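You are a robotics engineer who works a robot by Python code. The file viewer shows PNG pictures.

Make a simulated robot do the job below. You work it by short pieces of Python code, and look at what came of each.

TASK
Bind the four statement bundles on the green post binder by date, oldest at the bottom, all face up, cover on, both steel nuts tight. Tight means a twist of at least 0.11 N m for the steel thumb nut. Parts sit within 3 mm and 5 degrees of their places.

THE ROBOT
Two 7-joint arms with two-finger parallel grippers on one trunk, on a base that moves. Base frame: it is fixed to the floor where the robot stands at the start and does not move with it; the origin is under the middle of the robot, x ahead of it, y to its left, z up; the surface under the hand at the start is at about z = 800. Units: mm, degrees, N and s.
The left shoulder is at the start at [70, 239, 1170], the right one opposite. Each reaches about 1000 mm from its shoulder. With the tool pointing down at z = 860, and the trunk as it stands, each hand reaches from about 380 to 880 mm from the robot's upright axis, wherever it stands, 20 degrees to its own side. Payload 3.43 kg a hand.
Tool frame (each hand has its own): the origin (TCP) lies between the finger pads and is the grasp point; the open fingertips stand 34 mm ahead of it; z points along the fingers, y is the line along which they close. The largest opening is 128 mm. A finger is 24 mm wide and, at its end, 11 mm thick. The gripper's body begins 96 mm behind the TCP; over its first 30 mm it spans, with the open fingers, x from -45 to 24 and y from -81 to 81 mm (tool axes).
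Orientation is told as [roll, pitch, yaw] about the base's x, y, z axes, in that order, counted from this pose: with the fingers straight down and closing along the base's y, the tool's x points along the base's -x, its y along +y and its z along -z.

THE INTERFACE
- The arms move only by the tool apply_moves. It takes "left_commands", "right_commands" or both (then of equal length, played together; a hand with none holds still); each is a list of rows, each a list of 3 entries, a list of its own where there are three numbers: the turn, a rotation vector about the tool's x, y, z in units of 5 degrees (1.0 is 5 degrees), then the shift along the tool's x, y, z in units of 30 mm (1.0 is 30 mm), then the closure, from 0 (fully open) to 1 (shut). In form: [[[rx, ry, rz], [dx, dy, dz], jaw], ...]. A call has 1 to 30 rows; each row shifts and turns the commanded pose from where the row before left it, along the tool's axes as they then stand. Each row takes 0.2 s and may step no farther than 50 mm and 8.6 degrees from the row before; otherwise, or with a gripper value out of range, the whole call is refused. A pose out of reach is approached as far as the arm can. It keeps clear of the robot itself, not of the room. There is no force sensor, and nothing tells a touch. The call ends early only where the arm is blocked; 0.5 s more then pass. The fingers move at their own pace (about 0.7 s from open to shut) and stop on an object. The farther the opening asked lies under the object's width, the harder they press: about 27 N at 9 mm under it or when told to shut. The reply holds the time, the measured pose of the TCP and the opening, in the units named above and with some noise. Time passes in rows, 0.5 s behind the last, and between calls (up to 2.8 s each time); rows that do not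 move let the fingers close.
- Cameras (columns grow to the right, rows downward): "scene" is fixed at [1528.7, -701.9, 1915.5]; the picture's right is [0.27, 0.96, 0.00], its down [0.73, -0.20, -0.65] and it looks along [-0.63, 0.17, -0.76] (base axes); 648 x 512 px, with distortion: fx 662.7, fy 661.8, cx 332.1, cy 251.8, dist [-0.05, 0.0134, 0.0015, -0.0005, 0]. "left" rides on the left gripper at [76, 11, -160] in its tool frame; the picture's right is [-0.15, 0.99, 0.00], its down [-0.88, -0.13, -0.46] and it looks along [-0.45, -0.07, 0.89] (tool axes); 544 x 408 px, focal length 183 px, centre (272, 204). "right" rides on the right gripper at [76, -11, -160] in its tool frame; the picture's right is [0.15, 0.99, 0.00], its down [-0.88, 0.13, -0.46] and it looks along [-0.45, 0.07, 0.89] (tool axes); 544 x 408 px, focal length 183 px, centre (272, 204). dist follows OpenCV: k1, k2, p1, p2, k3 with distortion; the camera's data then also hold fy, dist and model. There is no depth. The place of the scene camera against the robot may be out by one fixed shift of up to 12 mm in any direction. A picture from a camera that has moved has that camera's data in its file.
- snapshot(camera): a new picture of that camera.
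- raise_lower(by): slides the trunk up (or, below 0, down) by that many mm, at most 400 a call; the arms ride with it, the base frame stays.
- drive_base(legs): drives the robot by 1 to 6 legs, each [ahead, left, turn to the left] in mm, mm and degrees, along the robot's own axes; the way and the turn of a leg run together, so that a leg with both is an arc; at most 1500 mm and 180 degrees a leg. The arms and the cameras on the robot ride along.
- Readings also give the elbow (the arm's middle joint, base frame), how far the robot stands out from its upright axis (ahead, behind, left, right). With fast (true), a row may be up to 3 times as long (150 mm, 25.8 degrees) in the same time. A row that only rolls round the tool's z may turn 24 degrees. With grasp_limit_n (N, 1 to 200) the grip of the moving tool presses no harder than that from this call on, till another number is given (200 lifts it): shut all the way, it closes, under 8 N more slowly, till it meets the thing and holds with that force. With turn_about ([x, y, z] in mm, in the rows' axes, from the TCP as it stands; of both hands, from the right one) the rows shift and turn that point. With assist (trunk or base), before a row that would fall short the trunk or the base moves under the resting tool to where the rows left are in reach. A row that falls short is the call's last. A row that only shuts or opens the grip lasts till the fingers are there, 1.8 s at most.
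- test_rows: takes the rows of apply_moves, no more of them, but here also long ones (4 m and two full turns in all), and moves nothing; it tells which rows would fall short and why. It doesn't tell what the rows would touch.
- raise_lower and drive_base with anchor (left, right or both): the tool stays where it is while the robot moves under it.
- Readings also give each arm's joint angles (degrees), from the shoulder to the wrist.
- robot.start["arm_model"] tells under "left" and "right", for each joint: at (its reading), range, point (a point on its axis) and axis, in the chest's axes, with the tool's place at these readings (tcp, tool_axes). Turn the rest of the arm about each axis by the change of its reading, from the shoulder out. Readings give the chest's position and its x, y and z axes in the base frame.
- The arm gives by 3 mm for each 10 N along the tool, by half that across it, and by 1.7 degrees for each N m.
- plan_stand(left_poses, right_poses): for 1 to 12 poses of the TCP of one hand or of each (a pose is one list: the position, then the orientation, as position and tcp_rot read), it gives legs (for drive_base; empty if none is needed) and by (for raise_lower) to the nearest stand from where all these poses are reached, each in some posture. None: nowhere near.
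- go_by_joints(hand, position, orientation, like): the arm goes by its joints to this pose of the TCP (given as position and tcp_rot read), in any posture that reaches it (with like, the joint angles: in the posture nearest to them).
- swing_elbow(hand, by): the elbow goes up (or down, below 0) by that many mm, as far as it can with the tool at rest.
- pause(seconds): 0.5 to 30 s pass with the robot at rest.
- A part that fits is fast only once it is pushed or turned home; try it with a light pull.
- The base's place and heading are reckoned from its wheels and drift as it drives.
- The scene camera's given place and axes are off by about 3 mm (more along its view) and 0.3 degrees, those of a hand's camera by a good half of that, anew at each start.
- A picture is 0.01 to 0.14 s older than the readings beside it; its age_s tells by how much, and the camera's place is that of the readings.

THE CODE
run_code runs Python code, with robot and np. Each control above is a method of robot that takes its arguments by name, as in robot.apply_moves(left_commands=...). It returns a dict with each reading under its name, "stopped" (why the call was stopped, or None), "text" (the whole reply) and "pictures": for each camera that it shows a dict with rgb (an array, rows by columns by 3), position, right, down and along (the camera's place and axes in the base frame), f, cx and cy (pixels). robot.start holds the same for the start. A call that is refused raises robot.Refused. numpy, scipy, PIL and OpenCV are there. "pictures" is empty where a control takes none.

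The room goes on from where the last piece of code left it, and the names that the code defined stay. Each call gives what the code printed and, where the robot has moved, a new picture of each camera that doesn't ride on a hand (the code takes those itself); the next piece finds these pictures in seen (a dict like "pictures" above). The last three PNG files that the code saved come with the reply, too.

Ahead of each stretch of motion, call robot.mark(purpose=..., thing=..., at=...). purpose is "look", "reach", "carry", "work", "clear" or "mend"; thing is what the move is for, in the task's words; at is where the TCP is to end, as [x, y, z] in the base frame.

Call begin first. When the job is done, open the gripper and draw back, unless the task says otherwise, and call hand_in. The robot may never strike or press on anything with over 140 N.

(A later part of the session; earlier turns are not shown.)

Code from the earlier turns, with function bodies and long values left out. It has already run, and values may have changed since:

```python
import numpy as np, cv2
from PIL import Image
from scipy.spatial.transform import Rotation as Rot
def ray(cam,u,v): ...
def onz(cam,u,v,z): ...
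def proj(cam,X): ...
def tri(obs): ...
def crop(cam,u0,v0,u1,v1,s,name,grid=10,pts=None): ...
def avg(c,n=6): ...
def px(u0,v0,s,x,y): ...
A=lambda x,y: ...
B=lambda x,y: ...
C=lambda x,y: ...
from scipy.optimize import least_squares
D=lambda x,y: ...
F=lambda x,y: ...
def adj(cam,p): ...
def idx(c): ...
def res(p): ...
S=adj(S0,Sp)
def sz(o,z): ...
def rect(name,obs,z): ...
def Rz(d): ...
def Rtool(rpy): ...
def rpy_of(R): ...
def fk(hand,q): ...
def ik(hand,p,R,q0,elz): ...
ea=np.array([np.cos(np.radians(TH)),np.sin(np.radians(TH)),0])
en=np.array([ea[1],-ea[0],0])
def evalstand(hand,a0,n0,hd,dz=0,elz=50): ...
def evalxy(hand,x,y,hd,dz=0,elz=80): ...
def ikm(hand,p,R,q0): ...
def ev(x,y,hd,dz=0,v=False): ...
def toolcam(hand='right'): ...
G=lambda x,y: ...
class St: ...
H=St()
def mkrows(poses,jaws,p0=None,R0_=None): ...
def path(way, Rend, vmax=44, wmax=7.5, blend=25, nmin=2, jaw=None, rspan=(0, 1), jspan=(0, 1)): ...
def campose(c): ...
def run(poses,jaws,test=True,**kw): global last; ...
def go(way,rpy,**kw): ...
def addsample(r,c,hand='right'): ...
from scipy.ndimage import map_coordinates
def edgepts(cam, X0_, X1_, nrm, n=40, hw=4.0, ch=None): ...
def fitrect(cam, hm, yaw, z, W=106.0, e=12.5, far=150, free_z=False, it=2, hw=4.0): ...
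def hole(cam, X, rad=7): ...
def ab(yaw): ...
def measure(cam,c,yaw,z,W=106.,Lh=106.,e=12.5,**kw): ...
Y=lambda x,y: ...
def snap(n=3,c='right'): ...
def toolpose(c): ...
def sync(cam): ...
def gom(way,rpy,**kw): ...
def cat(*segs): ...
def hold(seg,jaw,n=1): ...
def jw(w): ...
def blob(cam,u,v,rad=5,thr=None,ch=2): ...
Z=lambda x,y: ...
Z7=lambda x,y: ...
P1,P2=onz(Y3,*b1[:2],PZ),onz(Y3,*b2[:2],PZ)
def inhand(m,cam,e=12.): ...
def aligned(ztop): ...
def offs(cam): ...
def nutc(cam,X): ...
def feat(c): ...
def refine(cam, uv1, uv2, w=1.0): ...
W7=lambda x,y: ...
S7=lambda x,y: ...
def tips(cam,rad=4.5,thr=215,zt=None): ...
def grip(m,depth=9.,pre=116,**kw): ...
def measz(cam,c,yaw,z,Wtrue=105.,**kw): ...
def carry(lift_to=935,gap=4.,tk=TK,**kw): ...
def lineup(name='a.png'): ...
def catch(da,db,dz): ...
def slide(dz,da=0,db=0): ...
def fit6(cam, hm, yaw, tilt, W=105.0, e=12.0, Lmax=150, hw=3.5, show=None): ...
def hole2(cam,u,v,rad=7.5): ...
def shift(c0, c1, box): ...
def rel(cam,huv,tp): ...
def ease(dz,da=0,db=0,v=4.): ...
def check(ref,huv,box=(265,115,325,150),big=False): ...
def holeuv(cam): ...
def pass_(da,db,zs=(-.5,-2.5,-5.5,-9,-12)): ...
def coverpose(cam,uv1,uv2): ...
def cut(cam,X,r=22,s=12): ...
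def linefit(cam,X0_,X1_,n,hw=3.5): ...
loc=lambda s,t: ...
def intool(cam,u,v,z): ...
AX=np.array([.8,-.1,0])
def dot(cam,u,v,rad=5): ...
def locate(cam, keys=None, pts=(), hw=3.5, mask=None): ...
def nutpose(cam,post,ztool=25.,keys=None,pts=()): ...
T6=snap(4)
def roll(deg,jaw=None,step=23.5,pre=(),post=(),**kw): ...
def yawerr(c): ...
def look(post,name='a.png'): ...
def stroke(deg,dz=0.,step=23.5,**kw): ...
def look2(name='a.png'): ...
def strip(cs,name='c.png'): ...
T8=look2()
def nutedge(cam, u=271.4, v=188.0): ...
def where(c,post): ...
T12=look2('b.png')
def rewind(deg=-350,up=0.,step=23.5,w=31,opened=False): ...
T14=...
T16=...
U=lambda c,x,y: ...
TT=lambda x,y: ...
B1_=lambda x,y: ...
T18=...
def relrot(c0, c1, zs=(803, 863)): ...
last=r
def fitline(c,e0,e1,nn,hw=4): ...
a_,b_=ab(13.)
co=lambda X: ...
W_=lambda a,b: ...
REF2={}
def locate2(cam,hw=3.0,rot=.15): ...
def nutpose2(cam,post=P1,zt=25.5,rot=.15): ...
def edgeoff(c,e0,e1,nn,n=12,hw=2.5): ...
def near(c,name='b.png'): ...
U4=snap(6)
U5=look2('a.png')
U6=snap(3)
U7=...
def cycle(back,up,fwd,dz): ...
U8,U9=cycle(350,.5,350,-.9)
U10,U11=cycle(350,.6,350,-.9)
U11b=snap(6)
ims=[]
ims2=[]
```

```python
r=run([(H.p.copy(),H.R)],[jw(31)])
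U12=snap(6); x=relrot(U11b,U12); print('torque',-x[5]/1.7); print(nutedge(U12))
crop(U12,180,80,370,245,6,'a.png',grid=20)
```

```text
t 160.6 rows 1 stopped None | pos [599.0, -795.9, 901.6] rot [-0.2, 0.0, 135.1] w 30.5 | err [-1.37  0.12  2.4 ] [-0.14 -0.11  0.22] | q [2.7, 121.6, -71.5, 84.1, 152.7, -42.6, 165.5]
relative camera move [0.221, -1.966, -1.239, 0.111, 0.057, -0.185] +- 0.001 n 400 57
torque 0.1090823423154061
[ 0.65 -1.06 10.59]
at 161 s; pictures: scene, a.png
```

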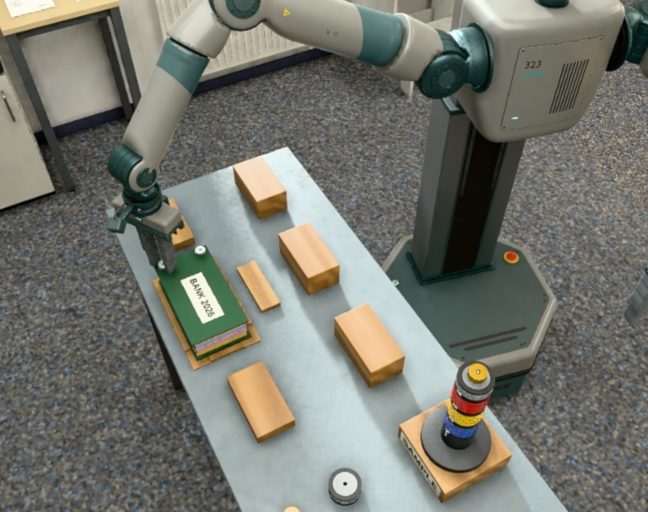

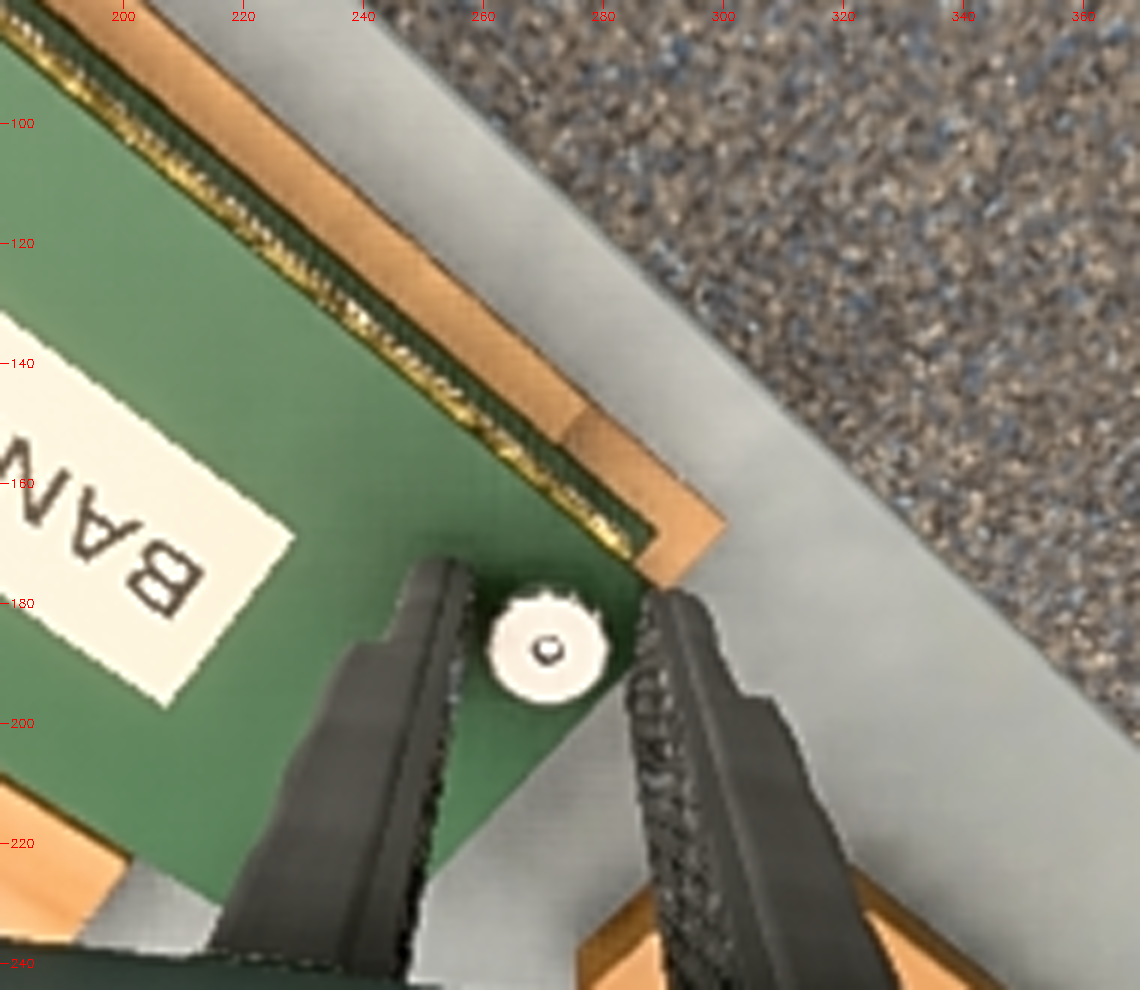

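```python
r=rewind(-125,up=.4,opened=True)
U13=snap(3); e=nutedge(U13); print(e,toolpose(U13)[0])
if r is not None and r['stopped'] is None and 18<r['right_width']<21.5:
    r=stroke(125,dz=-.3,step=15)
    U14=look2('a.png'); print(nutedge(U14))
    x=relrot(U12,U14)
```

```text
t 162.7 rows 7 stopped None | pos [599.2, -795.1, 901.7] rot [-0.1, 0.2, -100.1] w 19.6 | err [-1.17  0.92  2.1 ] [-0.22  0.22  0.02] | q [32.4, 117.3, -76.5, 84.3, 122.7, -55.6, 59.6]
[ 1.55 -0.2  10.27] [ 599.91 -795.6   901.39]
t 165.1 rows 9 stopped None | pos [598.8, -795.9, 901.4] rot [-0.3, 0.1, 135.1] w 19.0 | err [-1.57  0.12  2.1 ] [-0.24 -0.01  0.22] | q [3.7, 121.4, -71.5, 84.2, 151.3, -42.8, 166.5]
twist: reading [ 0.24 -0.01 -0.22] camera pose [ 0.05 -0.04 -0.35] tool z 901.2776942201041 901.4 cmd 899.3000000000003 ['of: [10.0, -360.0]']
[ 0.46 -0.53 10.44]
relative camera move [0.524, 0.912, 0.12, -0.089, -0.099, 0.094] +- 0.001 n 400 54
at 165 s; pictures: scene, a.png
```

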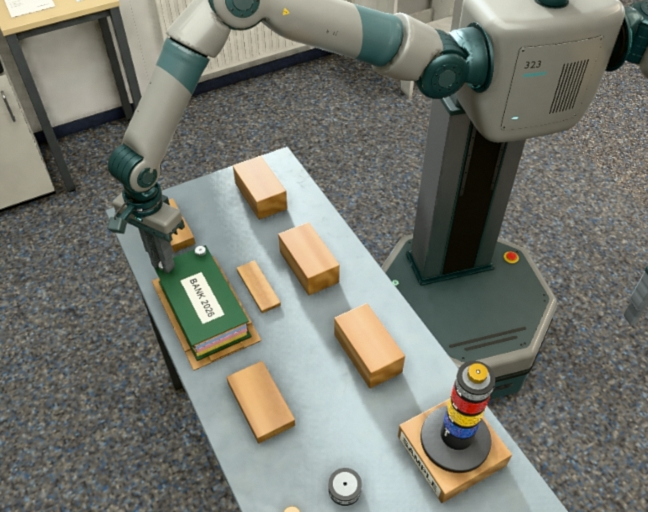

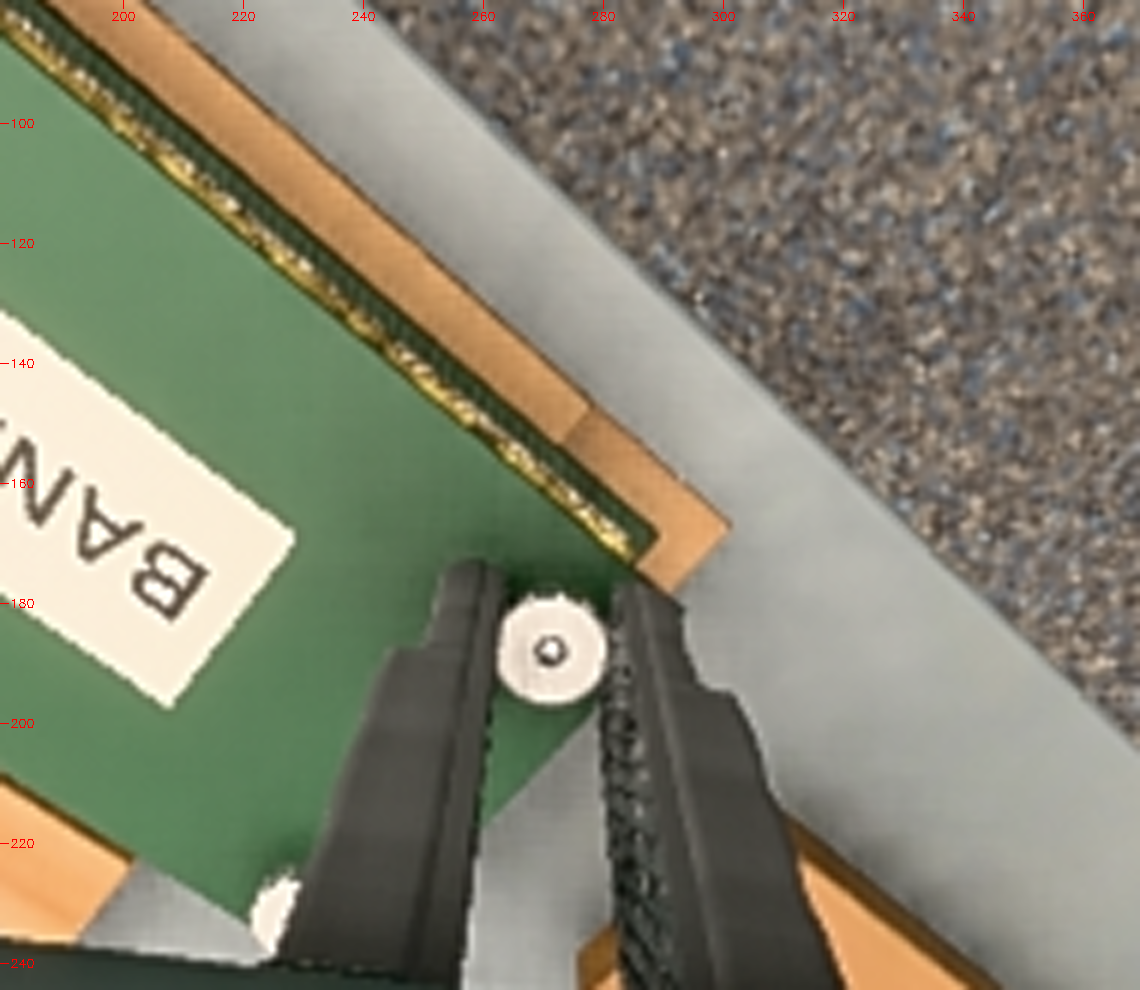

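```python
print([(q['time_s'],q['right_width'],q['right_tcp_rot'][2]) for q in H.log[-36:]])
U14b=snap(6)
r=stroke(5,dz=0)
U15=snap(6)
def relrot2(c0,c1,guess):
    # as relrot, but c1 is first warped by the commanded turn
    p,R=toolpose(c0); Q=Rot.from_rotvec(np.radians(R[:,2]*guess)).as_matrix(); ax=p+R@AX
    q0=np.r_[ax+Q@(np.array(c0['position'])-ax)-np.array(c0['position']),R[:,2]*guess]
    g=lambda c:cv2.cvtColor(c['rgb'],cv2.COLOR_RGB2GRAY)
    m=np.zeros((408,544),np.uint8); m[25:215,25:520]=255; m[150:,205:340]=0
    p0=cv2.goodFeaturesToTrack(g(c0),400,.005,5,mask=m,blockSize=5)[:,0]
    X=np.array([onz(c0,u,v,805.) for u,v in p0]); aa,nn=X@ea,X@en; on=(aa>125)&(nn>495)&(nn<960)
    X=np.array([x if o_ else onz(c0,u,v,0.) for x,o_,(u,v) in zip(X,on,p0)])
    pg=proj(adj(c0,q0),X).astype(np.float32)
    p1,ok,_=cv2.calcOpticalFlowPyrLK(g(c0),g(c1),p0.reshape(-1,1,2),pg.reshape(-1,1,2).copy(),winSize=(11,11),maxLevel=1,criteria=(3,50,.001),flags=cv2.OPTFLOW_USE_INITIAL_FLOW)
    k=ok[:,0]==1; X,p1=X[k],p1[k,0]
    s=least_squares(lambda q:(proj(adj(c0,q),X)-p1).ravel(),q0,loss='cauchy',f_scale=.2)
    print('move',s.x.round(3).tolist(),'commanded',q0.round(3).tolist(),'lag',round(s.x[5]-q0[5],3),'res',np.median(np.abs(s.fun)).round(3)); return s.x
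x=relrot2(U14b,U15,5)
ims=[cv2.resize(c['rgb'][172:204,256:288],None,fx=12,fy=12,interpolation=cv2.INTER_CUBIC) for c in [U13,U14b,U15]]
Image.fromarray(np.hstack(ims)).save('a.png')
```

```text
[(74.3, 46.0, 118.0), (75.6, 18.6, 118.0), (77.6, 18.6, 118.0), (78.7, 18.6, 118.0), (79.6, 18.6, 118.0), (80.1, 18.6, 118.0), (82.0, 18.7, -46.2), (84.3, 18.7, 143.9), (89.0, 19.4, 134.1), (92.9, 18.9, 144.2), (93.9, 18.8, 129.0), (94.7, 30.6, 129.0), (98.8, 19.5, 120.9), (102.6, 19.5, 136.1), (107.2, 19.9, 126.0), (111.0, 19.9, 136.1), (115.7, 19.8, 126.0), (118.1, 19.9, -48.6), (118.7, 30.8, -49.1), (121.9, 44.1, 40.0), (123.4, 44.1, 62.2), (126.0, 19.9, 62.1), (128.7, 19.9, 107.8), (129.3, 19.9, 107.8), (130.2, 19.9, 107.8), (131.0, 19.9, 107.7), (134.6, 19.8, 129.6), (139.2, 19.8, 120.1), (143.0, 19.8, 135.2), (147.7, 18.7, 124.9), (151.6, 18.7, 134.8), (156.2, 19.4, 125.1), (160.0, 18.8, 135.2), (160.6, 30.5, 135.1), (162.7, 19.6, -100.1), (165.1, 19.0, 135.1)]
t 165.9 rows 1 stopped None | pos [598.9, -796.0, 901.4] rot [0.1, 0.0, 130.3] w 18.5 | err [-1.47  0.02  2.1 ] [ 0.17 -0.11  0.42] | q [2.4, 121.6, -71.2, 84.2, 152.6, -42.5, 170.5]
move [-3.658, -5.341, -0.573, -0.033, 0.175, -4.796] commanded [-4.137, -5.164, -0.012, 0.012, 0.002, -5.0] lag 0.204 res 0.07
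at 166 s; pictures: scene, a.png
```

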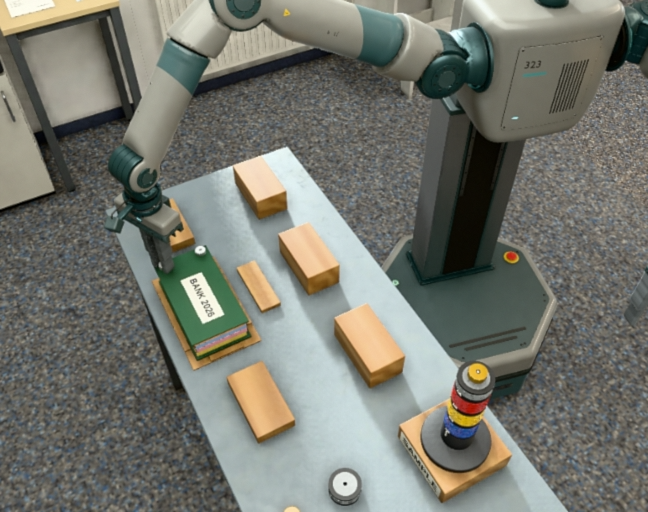

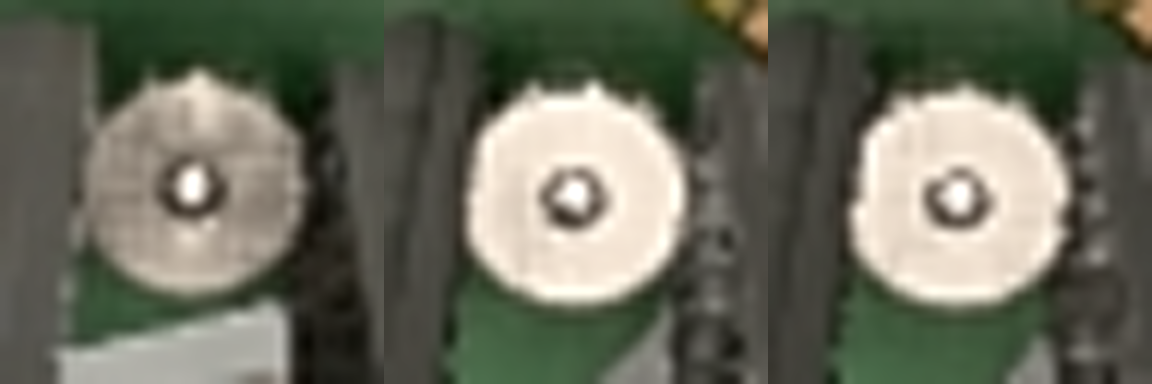

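```python
print([l for l in last['text'].split('\n') if 'allow' in l])
for dg in [4,6,8,10,14]:
    tt=robot.test_rows(right_commands=mkrows([(H.p,H.R@Rz(dg))],[1.])); print(dg,tt['text'][:200])
```

```text
["right joints allow a turn about the tool's z of: [10.0, -360.0]"]
4 every row is in reach
6 every row is in reach
8 every row is in reach
10 every row is in reach
14 right hand would fall short: row 1 (row 1: joint 5, 7 at its end (1 is at the shoulder); short by 1.0 mm and 4.0 degrees; another posture of the arm reaches the last pose; with assist the robot looks
at 166 s; pictures: scene
```

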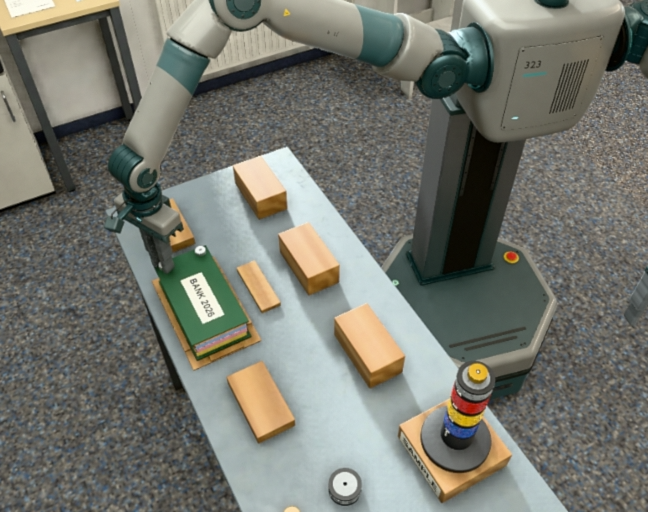

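```python
r=stroke(8,dz=0)
U16=snap(6)
x=relrot2(U15,U16,8)
print('twist: reading',np.degrees(Rot.from_matrix(H.R.T@Rtool(last['right_tcp_rot'])).as_rotvec()),yawerr(U16))
ims=[cv2.resize(c['rgb'][172:204,256:288],None,fx=12,fy=12,interpolation=cv2.INTER_CUBIC) for c in [U14b,U15,U16]]
Image.fromarray(np.hstack(ims)).save('a.png')
```

```text
t 166.6 rows 1 stopped None | pos [598.6, -795.7, 901.4] rot [-0.1, -0.1, 122.9] w 18.5 | err [-1.77  0.32  2.1 ] [-0.02 -0.2   1.02] | q [-3.3, 122.8, -70.8, 84.3, 160.5, -40.9, 172.3]
move [-7.723, -7.038, -0.355, 0.073, -0.019, -7.469] commanded [-7.493, -7.472, -0.009, 0.012, -0.002, -8.0] lag 0.531 res 0.125
twist: reading [ 0.02 -0.2  -1.02] [-0.01 -0.16 -1.07]
at 167 s; pictures: scene, a.png
```

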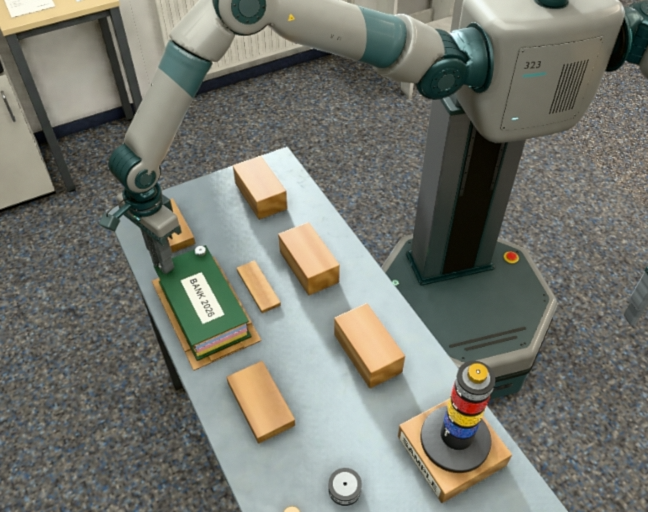

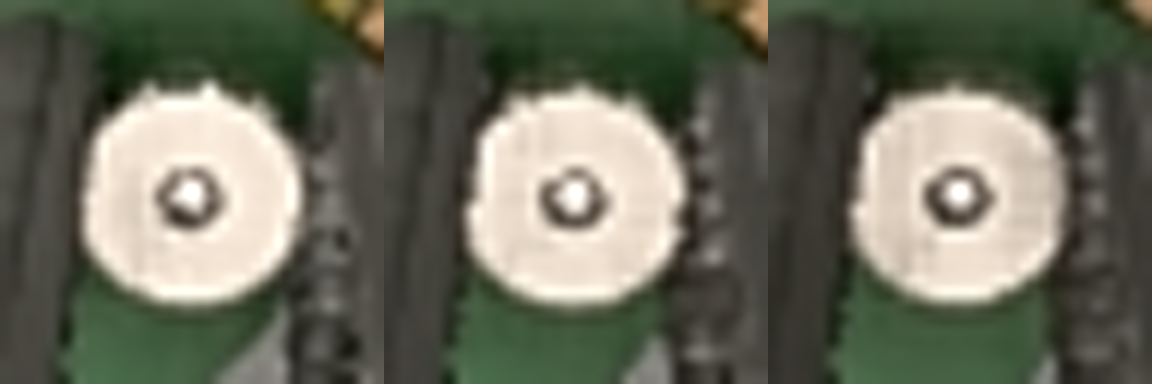

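```python
robot.mark(purpose="clear",thing="second steel thumb nut",at=[560.,-700.,1050.])
U16b=snap(6)
r=run([(H.p.copy(),H.R)],[jw(33)])
U17=snap(6); x=relrot(U16b,U17); print('torque',-x[5]/1.7); print(nutedge(U17))
print('twist: reading',np.degrees(Rot.from_matrix(H.R.T@Rtool(last['right_tcp_rot'])).as_rotvec()),yawerr(U17))
crop(U17,180,80,370,245,6,'a.png',grid=20)
```

```text
t 167.2 rows 1 stopped None | pos [599.6, -794.4, 902.3] rot [-0.1, -0.1, 121.9] w 33.5 | err [-0.77  1.62  3.  ] [-0.02 -0.2   0.02] | q [-3.6, 122.8, -70.7, 84.2, 160.9, -41.0, 173.1]
relative camera move [-0.08, -0.38, 0.935, 0.037, 0.036, -0.999] +- 0.002 n 400 50
torque 0.5875358328341335
[ 0.95  0.4  10.51]
twist: reading [ 0.02 -0.2  -0.02] [-0.03 -0.23 -0.02]
at 167 s; pictures: scene, a.png
```

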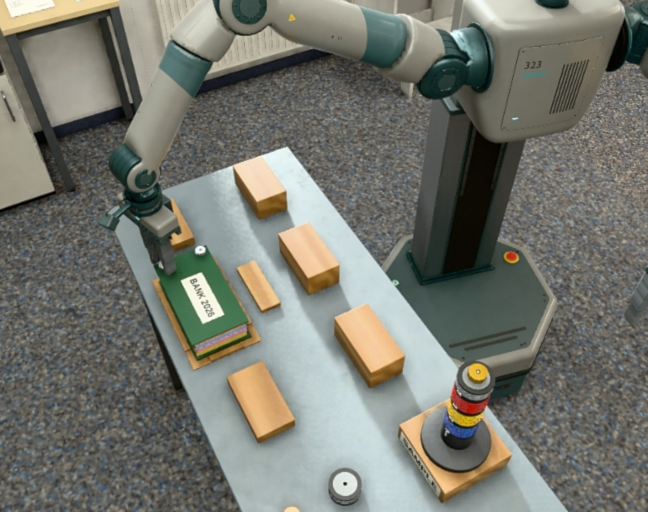

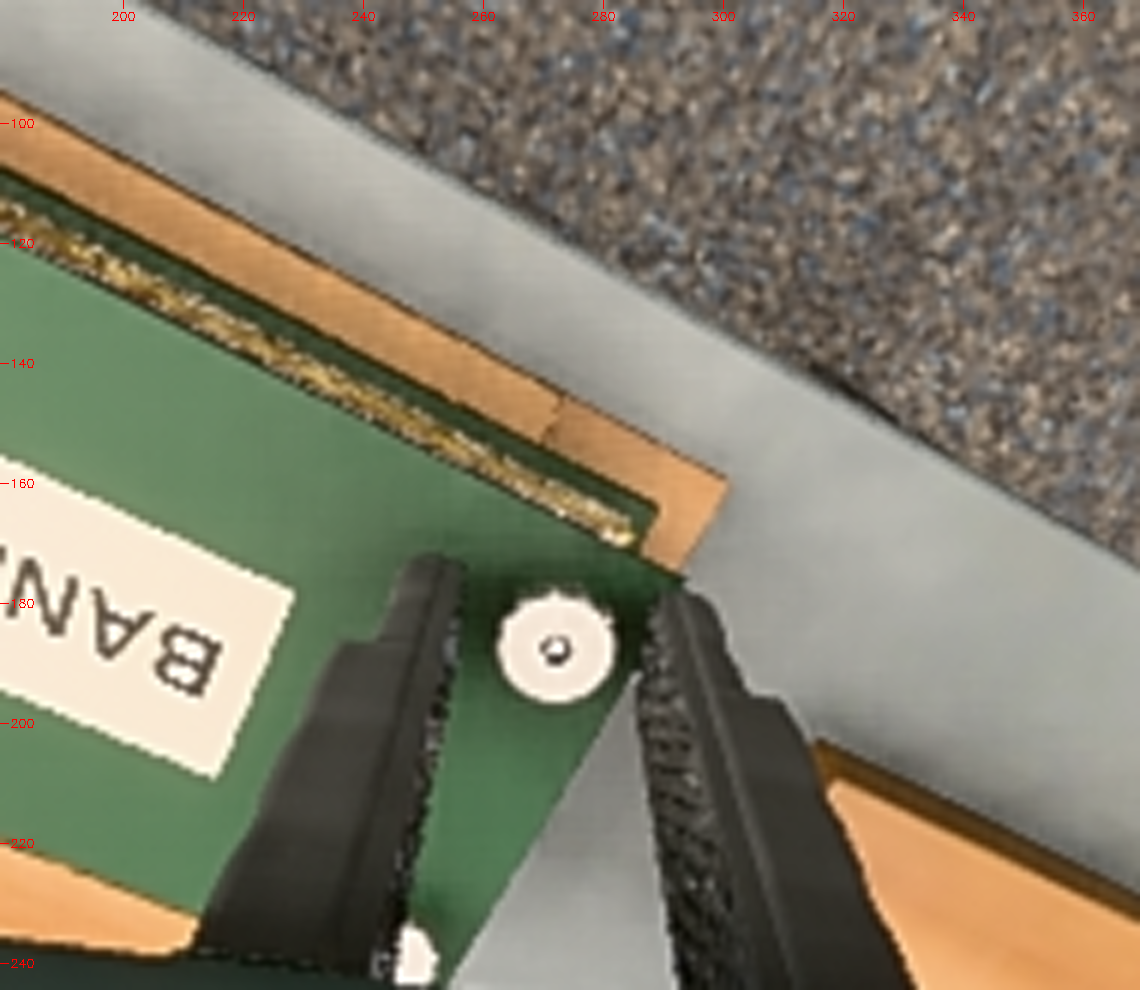

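```python
def covermove(c0,c1,guess):
    x=relrot2(c0,c1,guess); c1r=adj(c0,x); c1r['rgb']=c1['rgb']
    segs={'l0':REF2['l0'],'l1':REF2['l1'],'l-':REF2['l-'],'l+':REF2['l+'],'far':REF2['far'],'s+':(W_(70,57.7),W_(197,57.1),b_),'s-':(W_(0,-58.5),W_(197,-59),-b_),'end':(W_(-17.85,-8),W_(-17.85,25),-a_)}
    for k,(e0,e1,nn) in segs.items():
        out=[]
        for t0,t1 in ([(0,.33),(.33,.66),(.66,1)] if k in('l-','l+','s+','s-') else [(0,1)]):
            A,B=e0+(e1-e0)*t0,e0+(e1-e0)*t1
            o0,o1=edgeoff(c0,A,B,nn,n=30,hw=4),edgeoff(c1r,A,B,nn,n=30,hw=4)
            out.append(round(float(np.median(o1)-np.median(o0)),2) if len(o0) and len(o1) else None)
        print(k,out)
    return c1r
print('U6->U17'); c1r=covermove(U6,U17,-2)
print('U7->U12'); _=covermove(U7,U12,0)
print('U7->U14'); _=covermove(U7,U14,0)
ims=[cv2.resize(c['rgb'][90:260,140:320],None,fx=4,fy=4,interpolation=cv2.INTER_CUBIC) for c in [U6,U17]]
Image.fromarray(np.hstack(ims)).save('a.png')
```

```text
U6->U17
move [3.54, 1.142, -1.862, 0.209, -0.024, 1.742] commanded [2.034, 1.694, -0.004, 0.003, 0.002, 2.0] lag -0.258 res 0.04
l0 [-0.72]
l1 [0.44]
l- [0.12, 0.06, 0.15]
l+ [-0.14, -0.27, -0.36]
far [0.39]
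s+ [-0.38, -0.13, -0.41]
s- [-0.08, 0.2, -0.06]
end [-0.79]
U7->U12
move [-0.652, -2.099, -1.811, 0.203, -0.127, -0.135] commanded [0.0, 0.0, 0.0, 0.0, -0.0, -0.0] lag -0.135 res 0.033
l0 [0.21]
l1 [-0.45]
l- [0.33, 0.35, 0.45]
l+ [-0.59, -0.6, -0.54]
far [-0.62]
s+ [-1.06, -1.0, -0.7]
s- [0.35, 0.31, 0.39]
end [0.02]
U7->U14
move [-0.167, -1.284, -1.59, 0.114, -0.233, -0.045] commanded [0.0, 0.0, 0.0, 0.0, -0.0, -0.0] lag -0.045 res 0.041
l0 [0.04]
l1 [-0.22]
l- [0.24, 0.26, 0.31]
l+ [-0.51, -0.53, -0.45]
far [-0.43]
s+ [-0.72, -0.71, -0.6]
s- [0.25, 0.25, 0.33]
end [-0.05]
at 167 s; pictures: a.png
```

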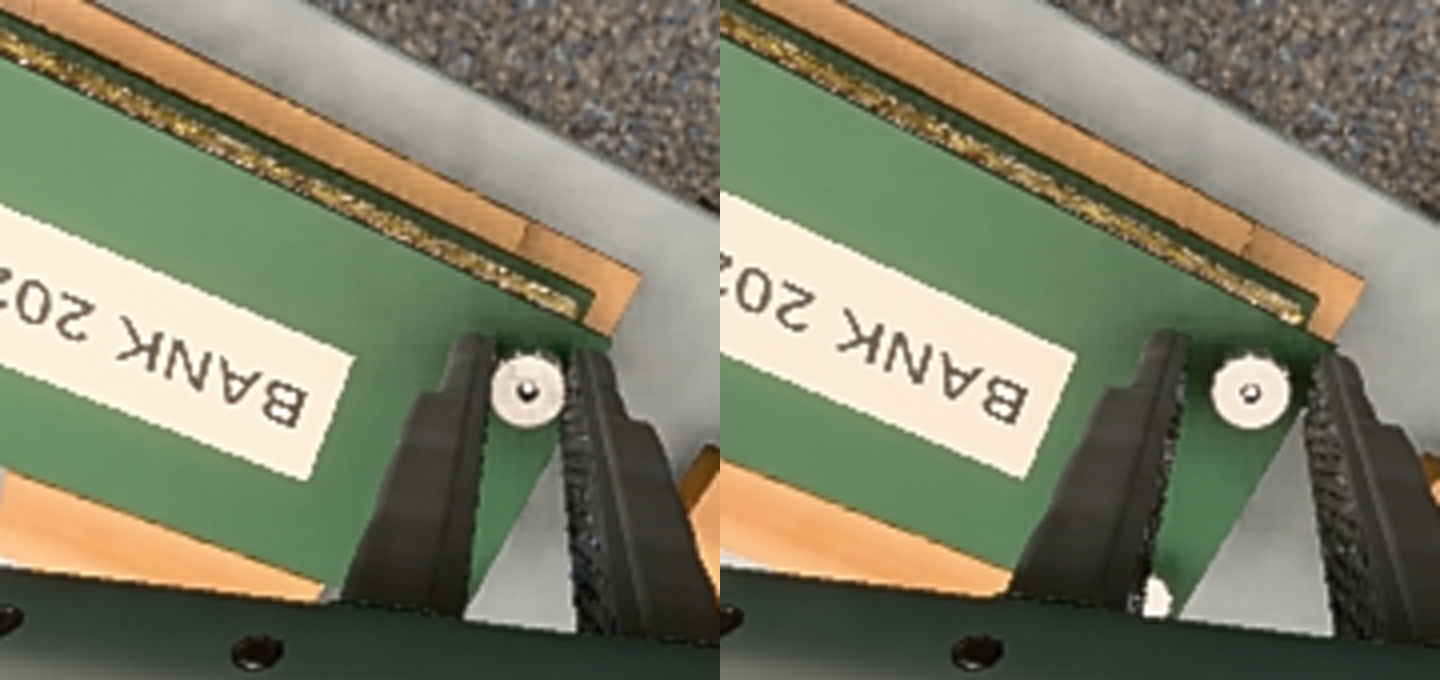

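```python
robot.mark(purpose="clear",thing="bound post binder",at=[570.,-690.,1060.])
s=path([H.p+[0,0,70],np.array([572,-690,1058.])],H.R@Rz(-40),vmax=38,blend=25,jaw=0.,rspan=(.15,1),jspan=(.15,.8))
for q,j in zip(*s): print(q[0].round(1),rpy_of(q[1]).round(1),round(128*(1-j)))
r=run(*s)
F1=snap(6)
Image.fromarray(cv2.resize(F1['rgb'],None,fx=2,fy=2,interpolation=cv2.INTER_CUBIC)).save('a.png')
SF=avg('scene',8)
crop(SF,140,220,300,380,7,'b.png')
```

```text
[ 600.4 -796.   906.4] [ -0.1   0.1 121.9] 33
[ 600.4 -796.   927.5] [ -0.1   0.1 121.9] 33
[ 600.1 -795.   957.8] [ -0.1   0.1 128. ] 52
[ 596.3 -780.7  981.8] [ -0.1   0.1 134.9] 73
[ 590.1 -757.6 1001.4] [ -0.    0.1 141.8] 95
[ 583.9 -734.3 1020.9] [ -0.    0.1 148.7] 116
[ 577.7 -711.2 1040.3] [ -0.    0.1 155.6] 128
[ 573.4 -695.3 1053.6] [ -0.    0.1 160.3] 128
[ 572. -690. 1058.] [ -0.    0.1 161.9] 128
t 169.6 rows 9 stopped None | pos [570.2, -690.8, 1060.0] rot [-0.1, 0.1, 162.1] w 128.0 | err [-1.8 -0.8  2. ] [-0.1  -0.03  0.22] | q [17.2, 143.9, -70.4, 105.4, 143.6, -51.5, 150.1]
at 170 s; pictures: scene, a.png, b.png
```

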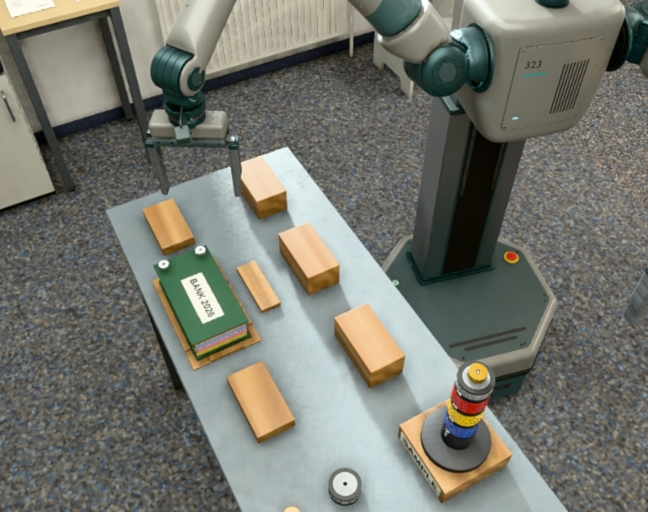

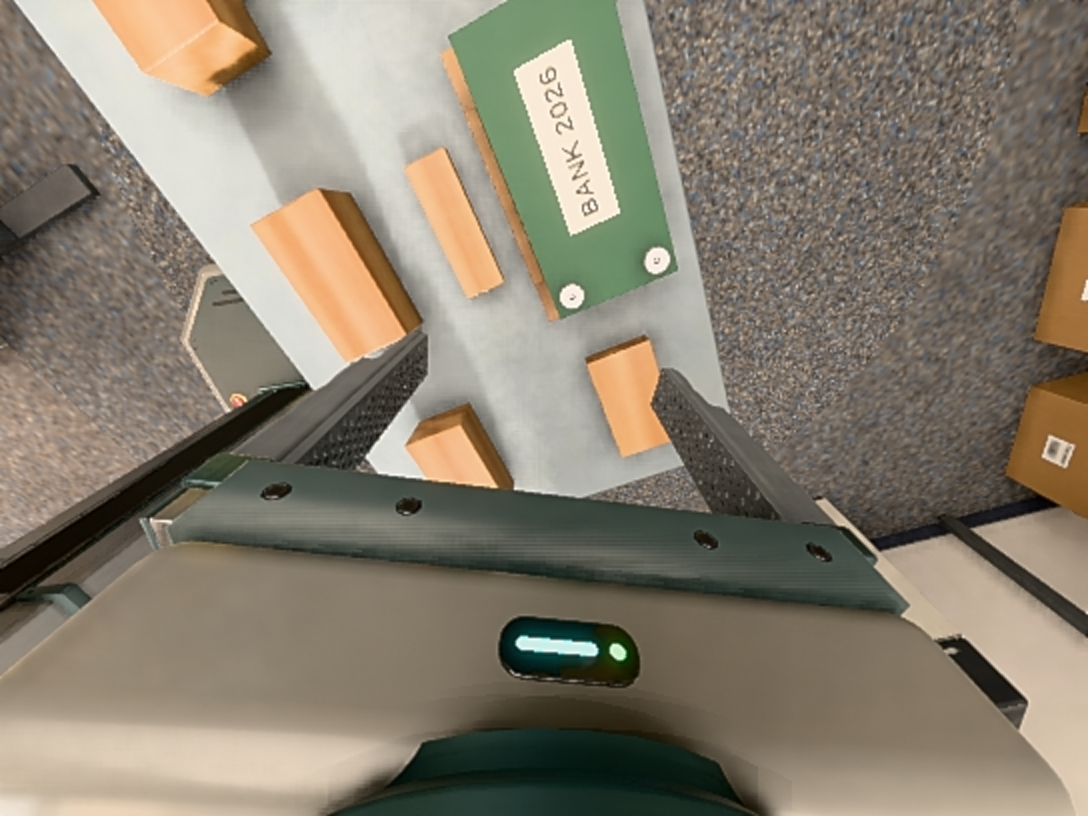

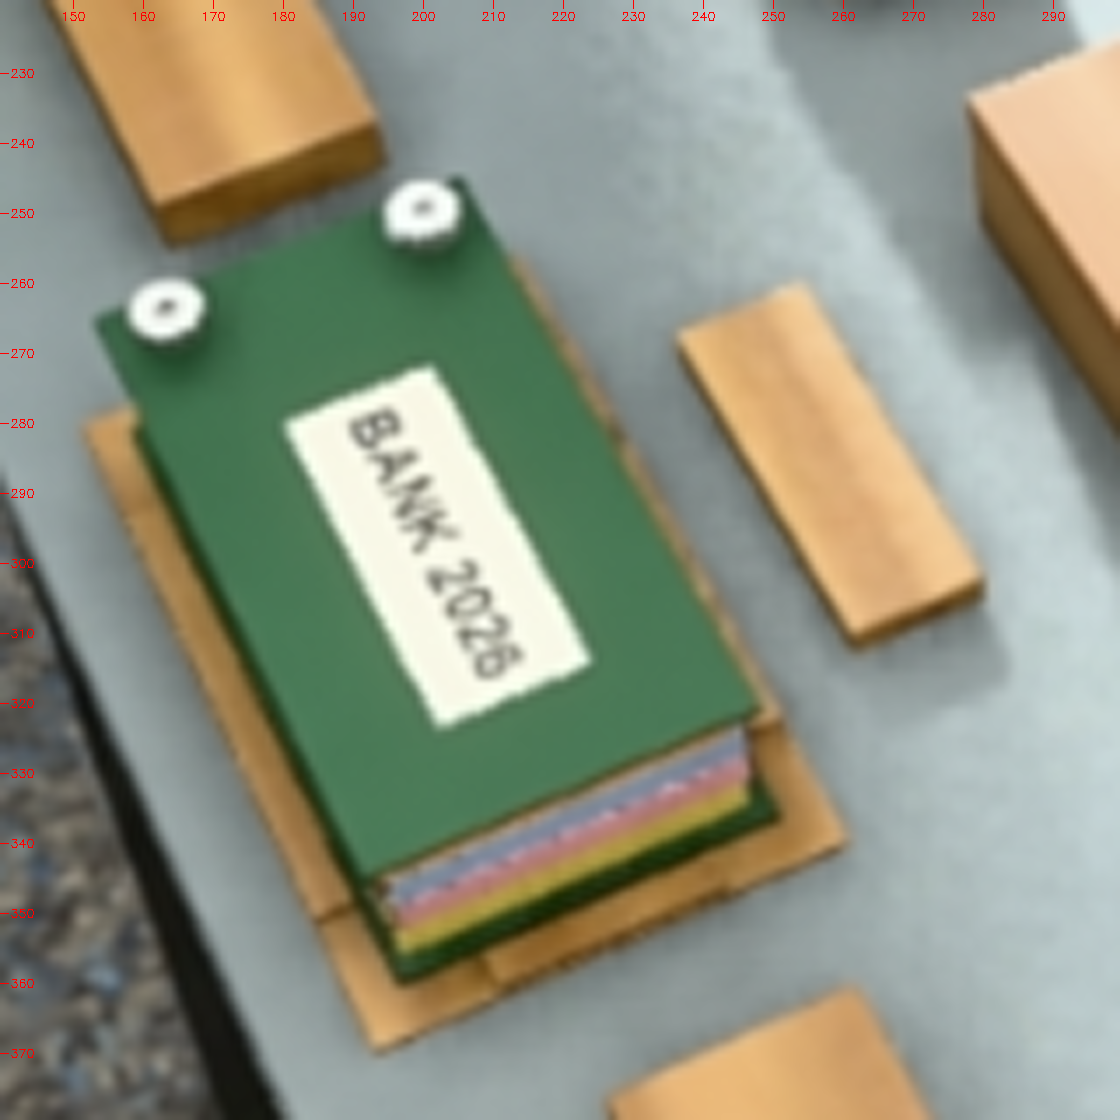

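```python
F1r=locate(F1)
def cen(c,u,v,rad,thr):
    im=c['rgb'].astype(float).min(-1)
    for _ in range(4):
        g=np.arange(-rad,rad+.01,.2); U,V=np.meshgrid(u+g,v+g); rr=np.hypot(U-u,V-v)
        w=((map_coordinates(im,[V,U],order=1)>thr)|(rr<rad*.4))*(rr<rad); u,v=(U*w).sum()/w.sum(),(V*w).sum()/w.sum()
    return u,v
for nm,hp,sp,P in [('nut 1',(285.7,147.7),(199.7,249.6),P2),('nut 2',(328.3,130),(163.2,263.5),P1)]:
    h=cen(F1,*hp,8.5,170); sc=cen(SF,*sp,7,190); Xh=onz(F1r,*h,875.)
    # height along the vertical through that point that best fits the scene camera's view
    zs=np.arange(865,885,.05); e=[np.linalg.norm(proj(S,onz(F1r,*h,z))[0]-sc) for z in zs]; k=int(np.argmin(e))
    print(nm,'xy - post',(Xh-P)[:2],'top z',round(zs[k],1),'res px',round(e[k],2))
s0=robot.start['pictures']['scene']['rgb']
Image.fromarray(np.hstack([s0,SF['rgb']])).save('a.png')
```

```text
cam fix [-1.45  0.5  -0.76 -0.02  0.07 -0.33] rms 0.2776188987962193 {'s+': 40, 'l0': 40, 'l-': 40, 'l+': 40, 's-': 38, 'end': 37}
nut 1 xy - post [ 0.83 -0.01] top z 867.0 res px 1.02
nut 2 xy - post [0.73 0.17] top z 866.2 res px 0.46
at 170 s; pictures: a.png
```

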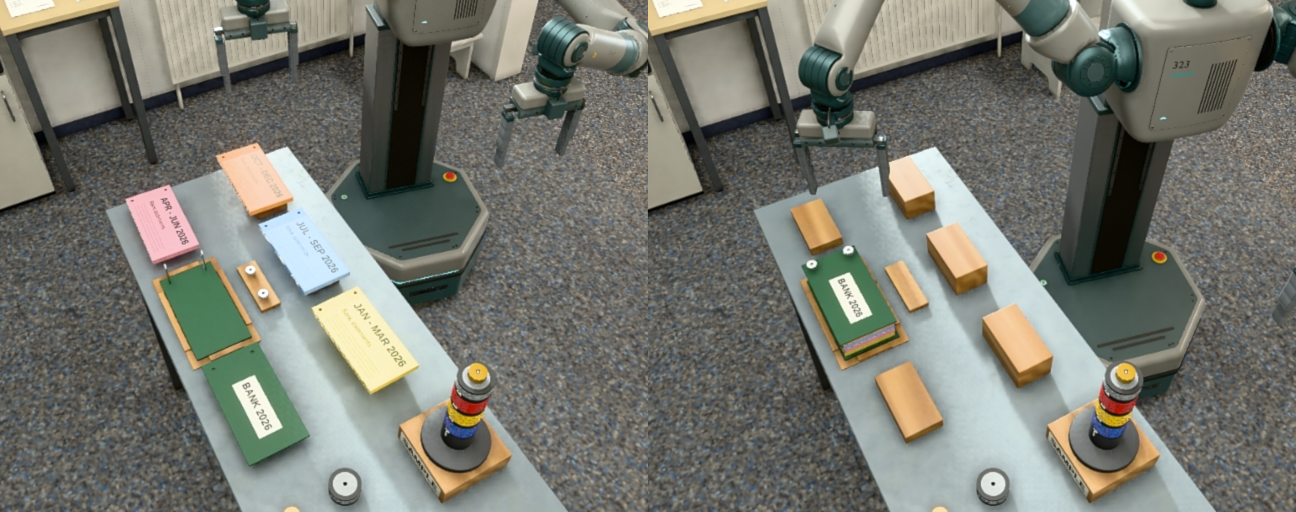

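```python
for nm,X,sp in [('corner by nut 2',W_(-17.93,-58.46),(152.7,264.7)),('corner by nut 1',W_(-17.82,58.3),(205.6,244.3)),('label',W_(47.6,-23.2),(179.8,279.8)),('label',W_(47.7,22.6),(201.3,271.4))]:
    h=proj(F1r,X)[0]; zs=np.arange(845,875,.05); e=[np.linalg.norm(proj(S,onz(F1r,*h,z))[0]-sp) for z in zs]; k=int(np.argmin(e)); print(nm,round(zs[k],1),round(e[k],2))
crop(F1,270,112,350,168,14,'a.png',grid=10)
```

```text
corner by nut 2 852.8 0.26
corner by nut 1 853.7 1.13
label 855.2 0.71
label 855.5 0.7
at 170 s; pictures: a.png
```

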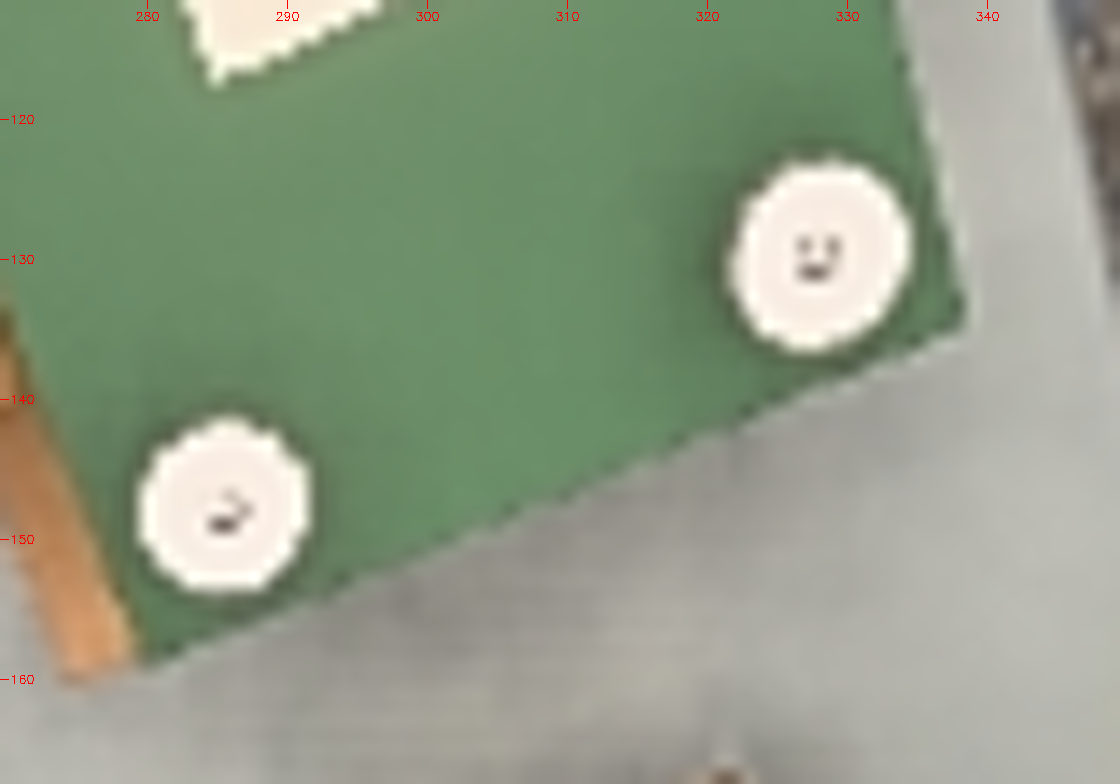

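Request:
hand_in()

```text
Handed in.
```

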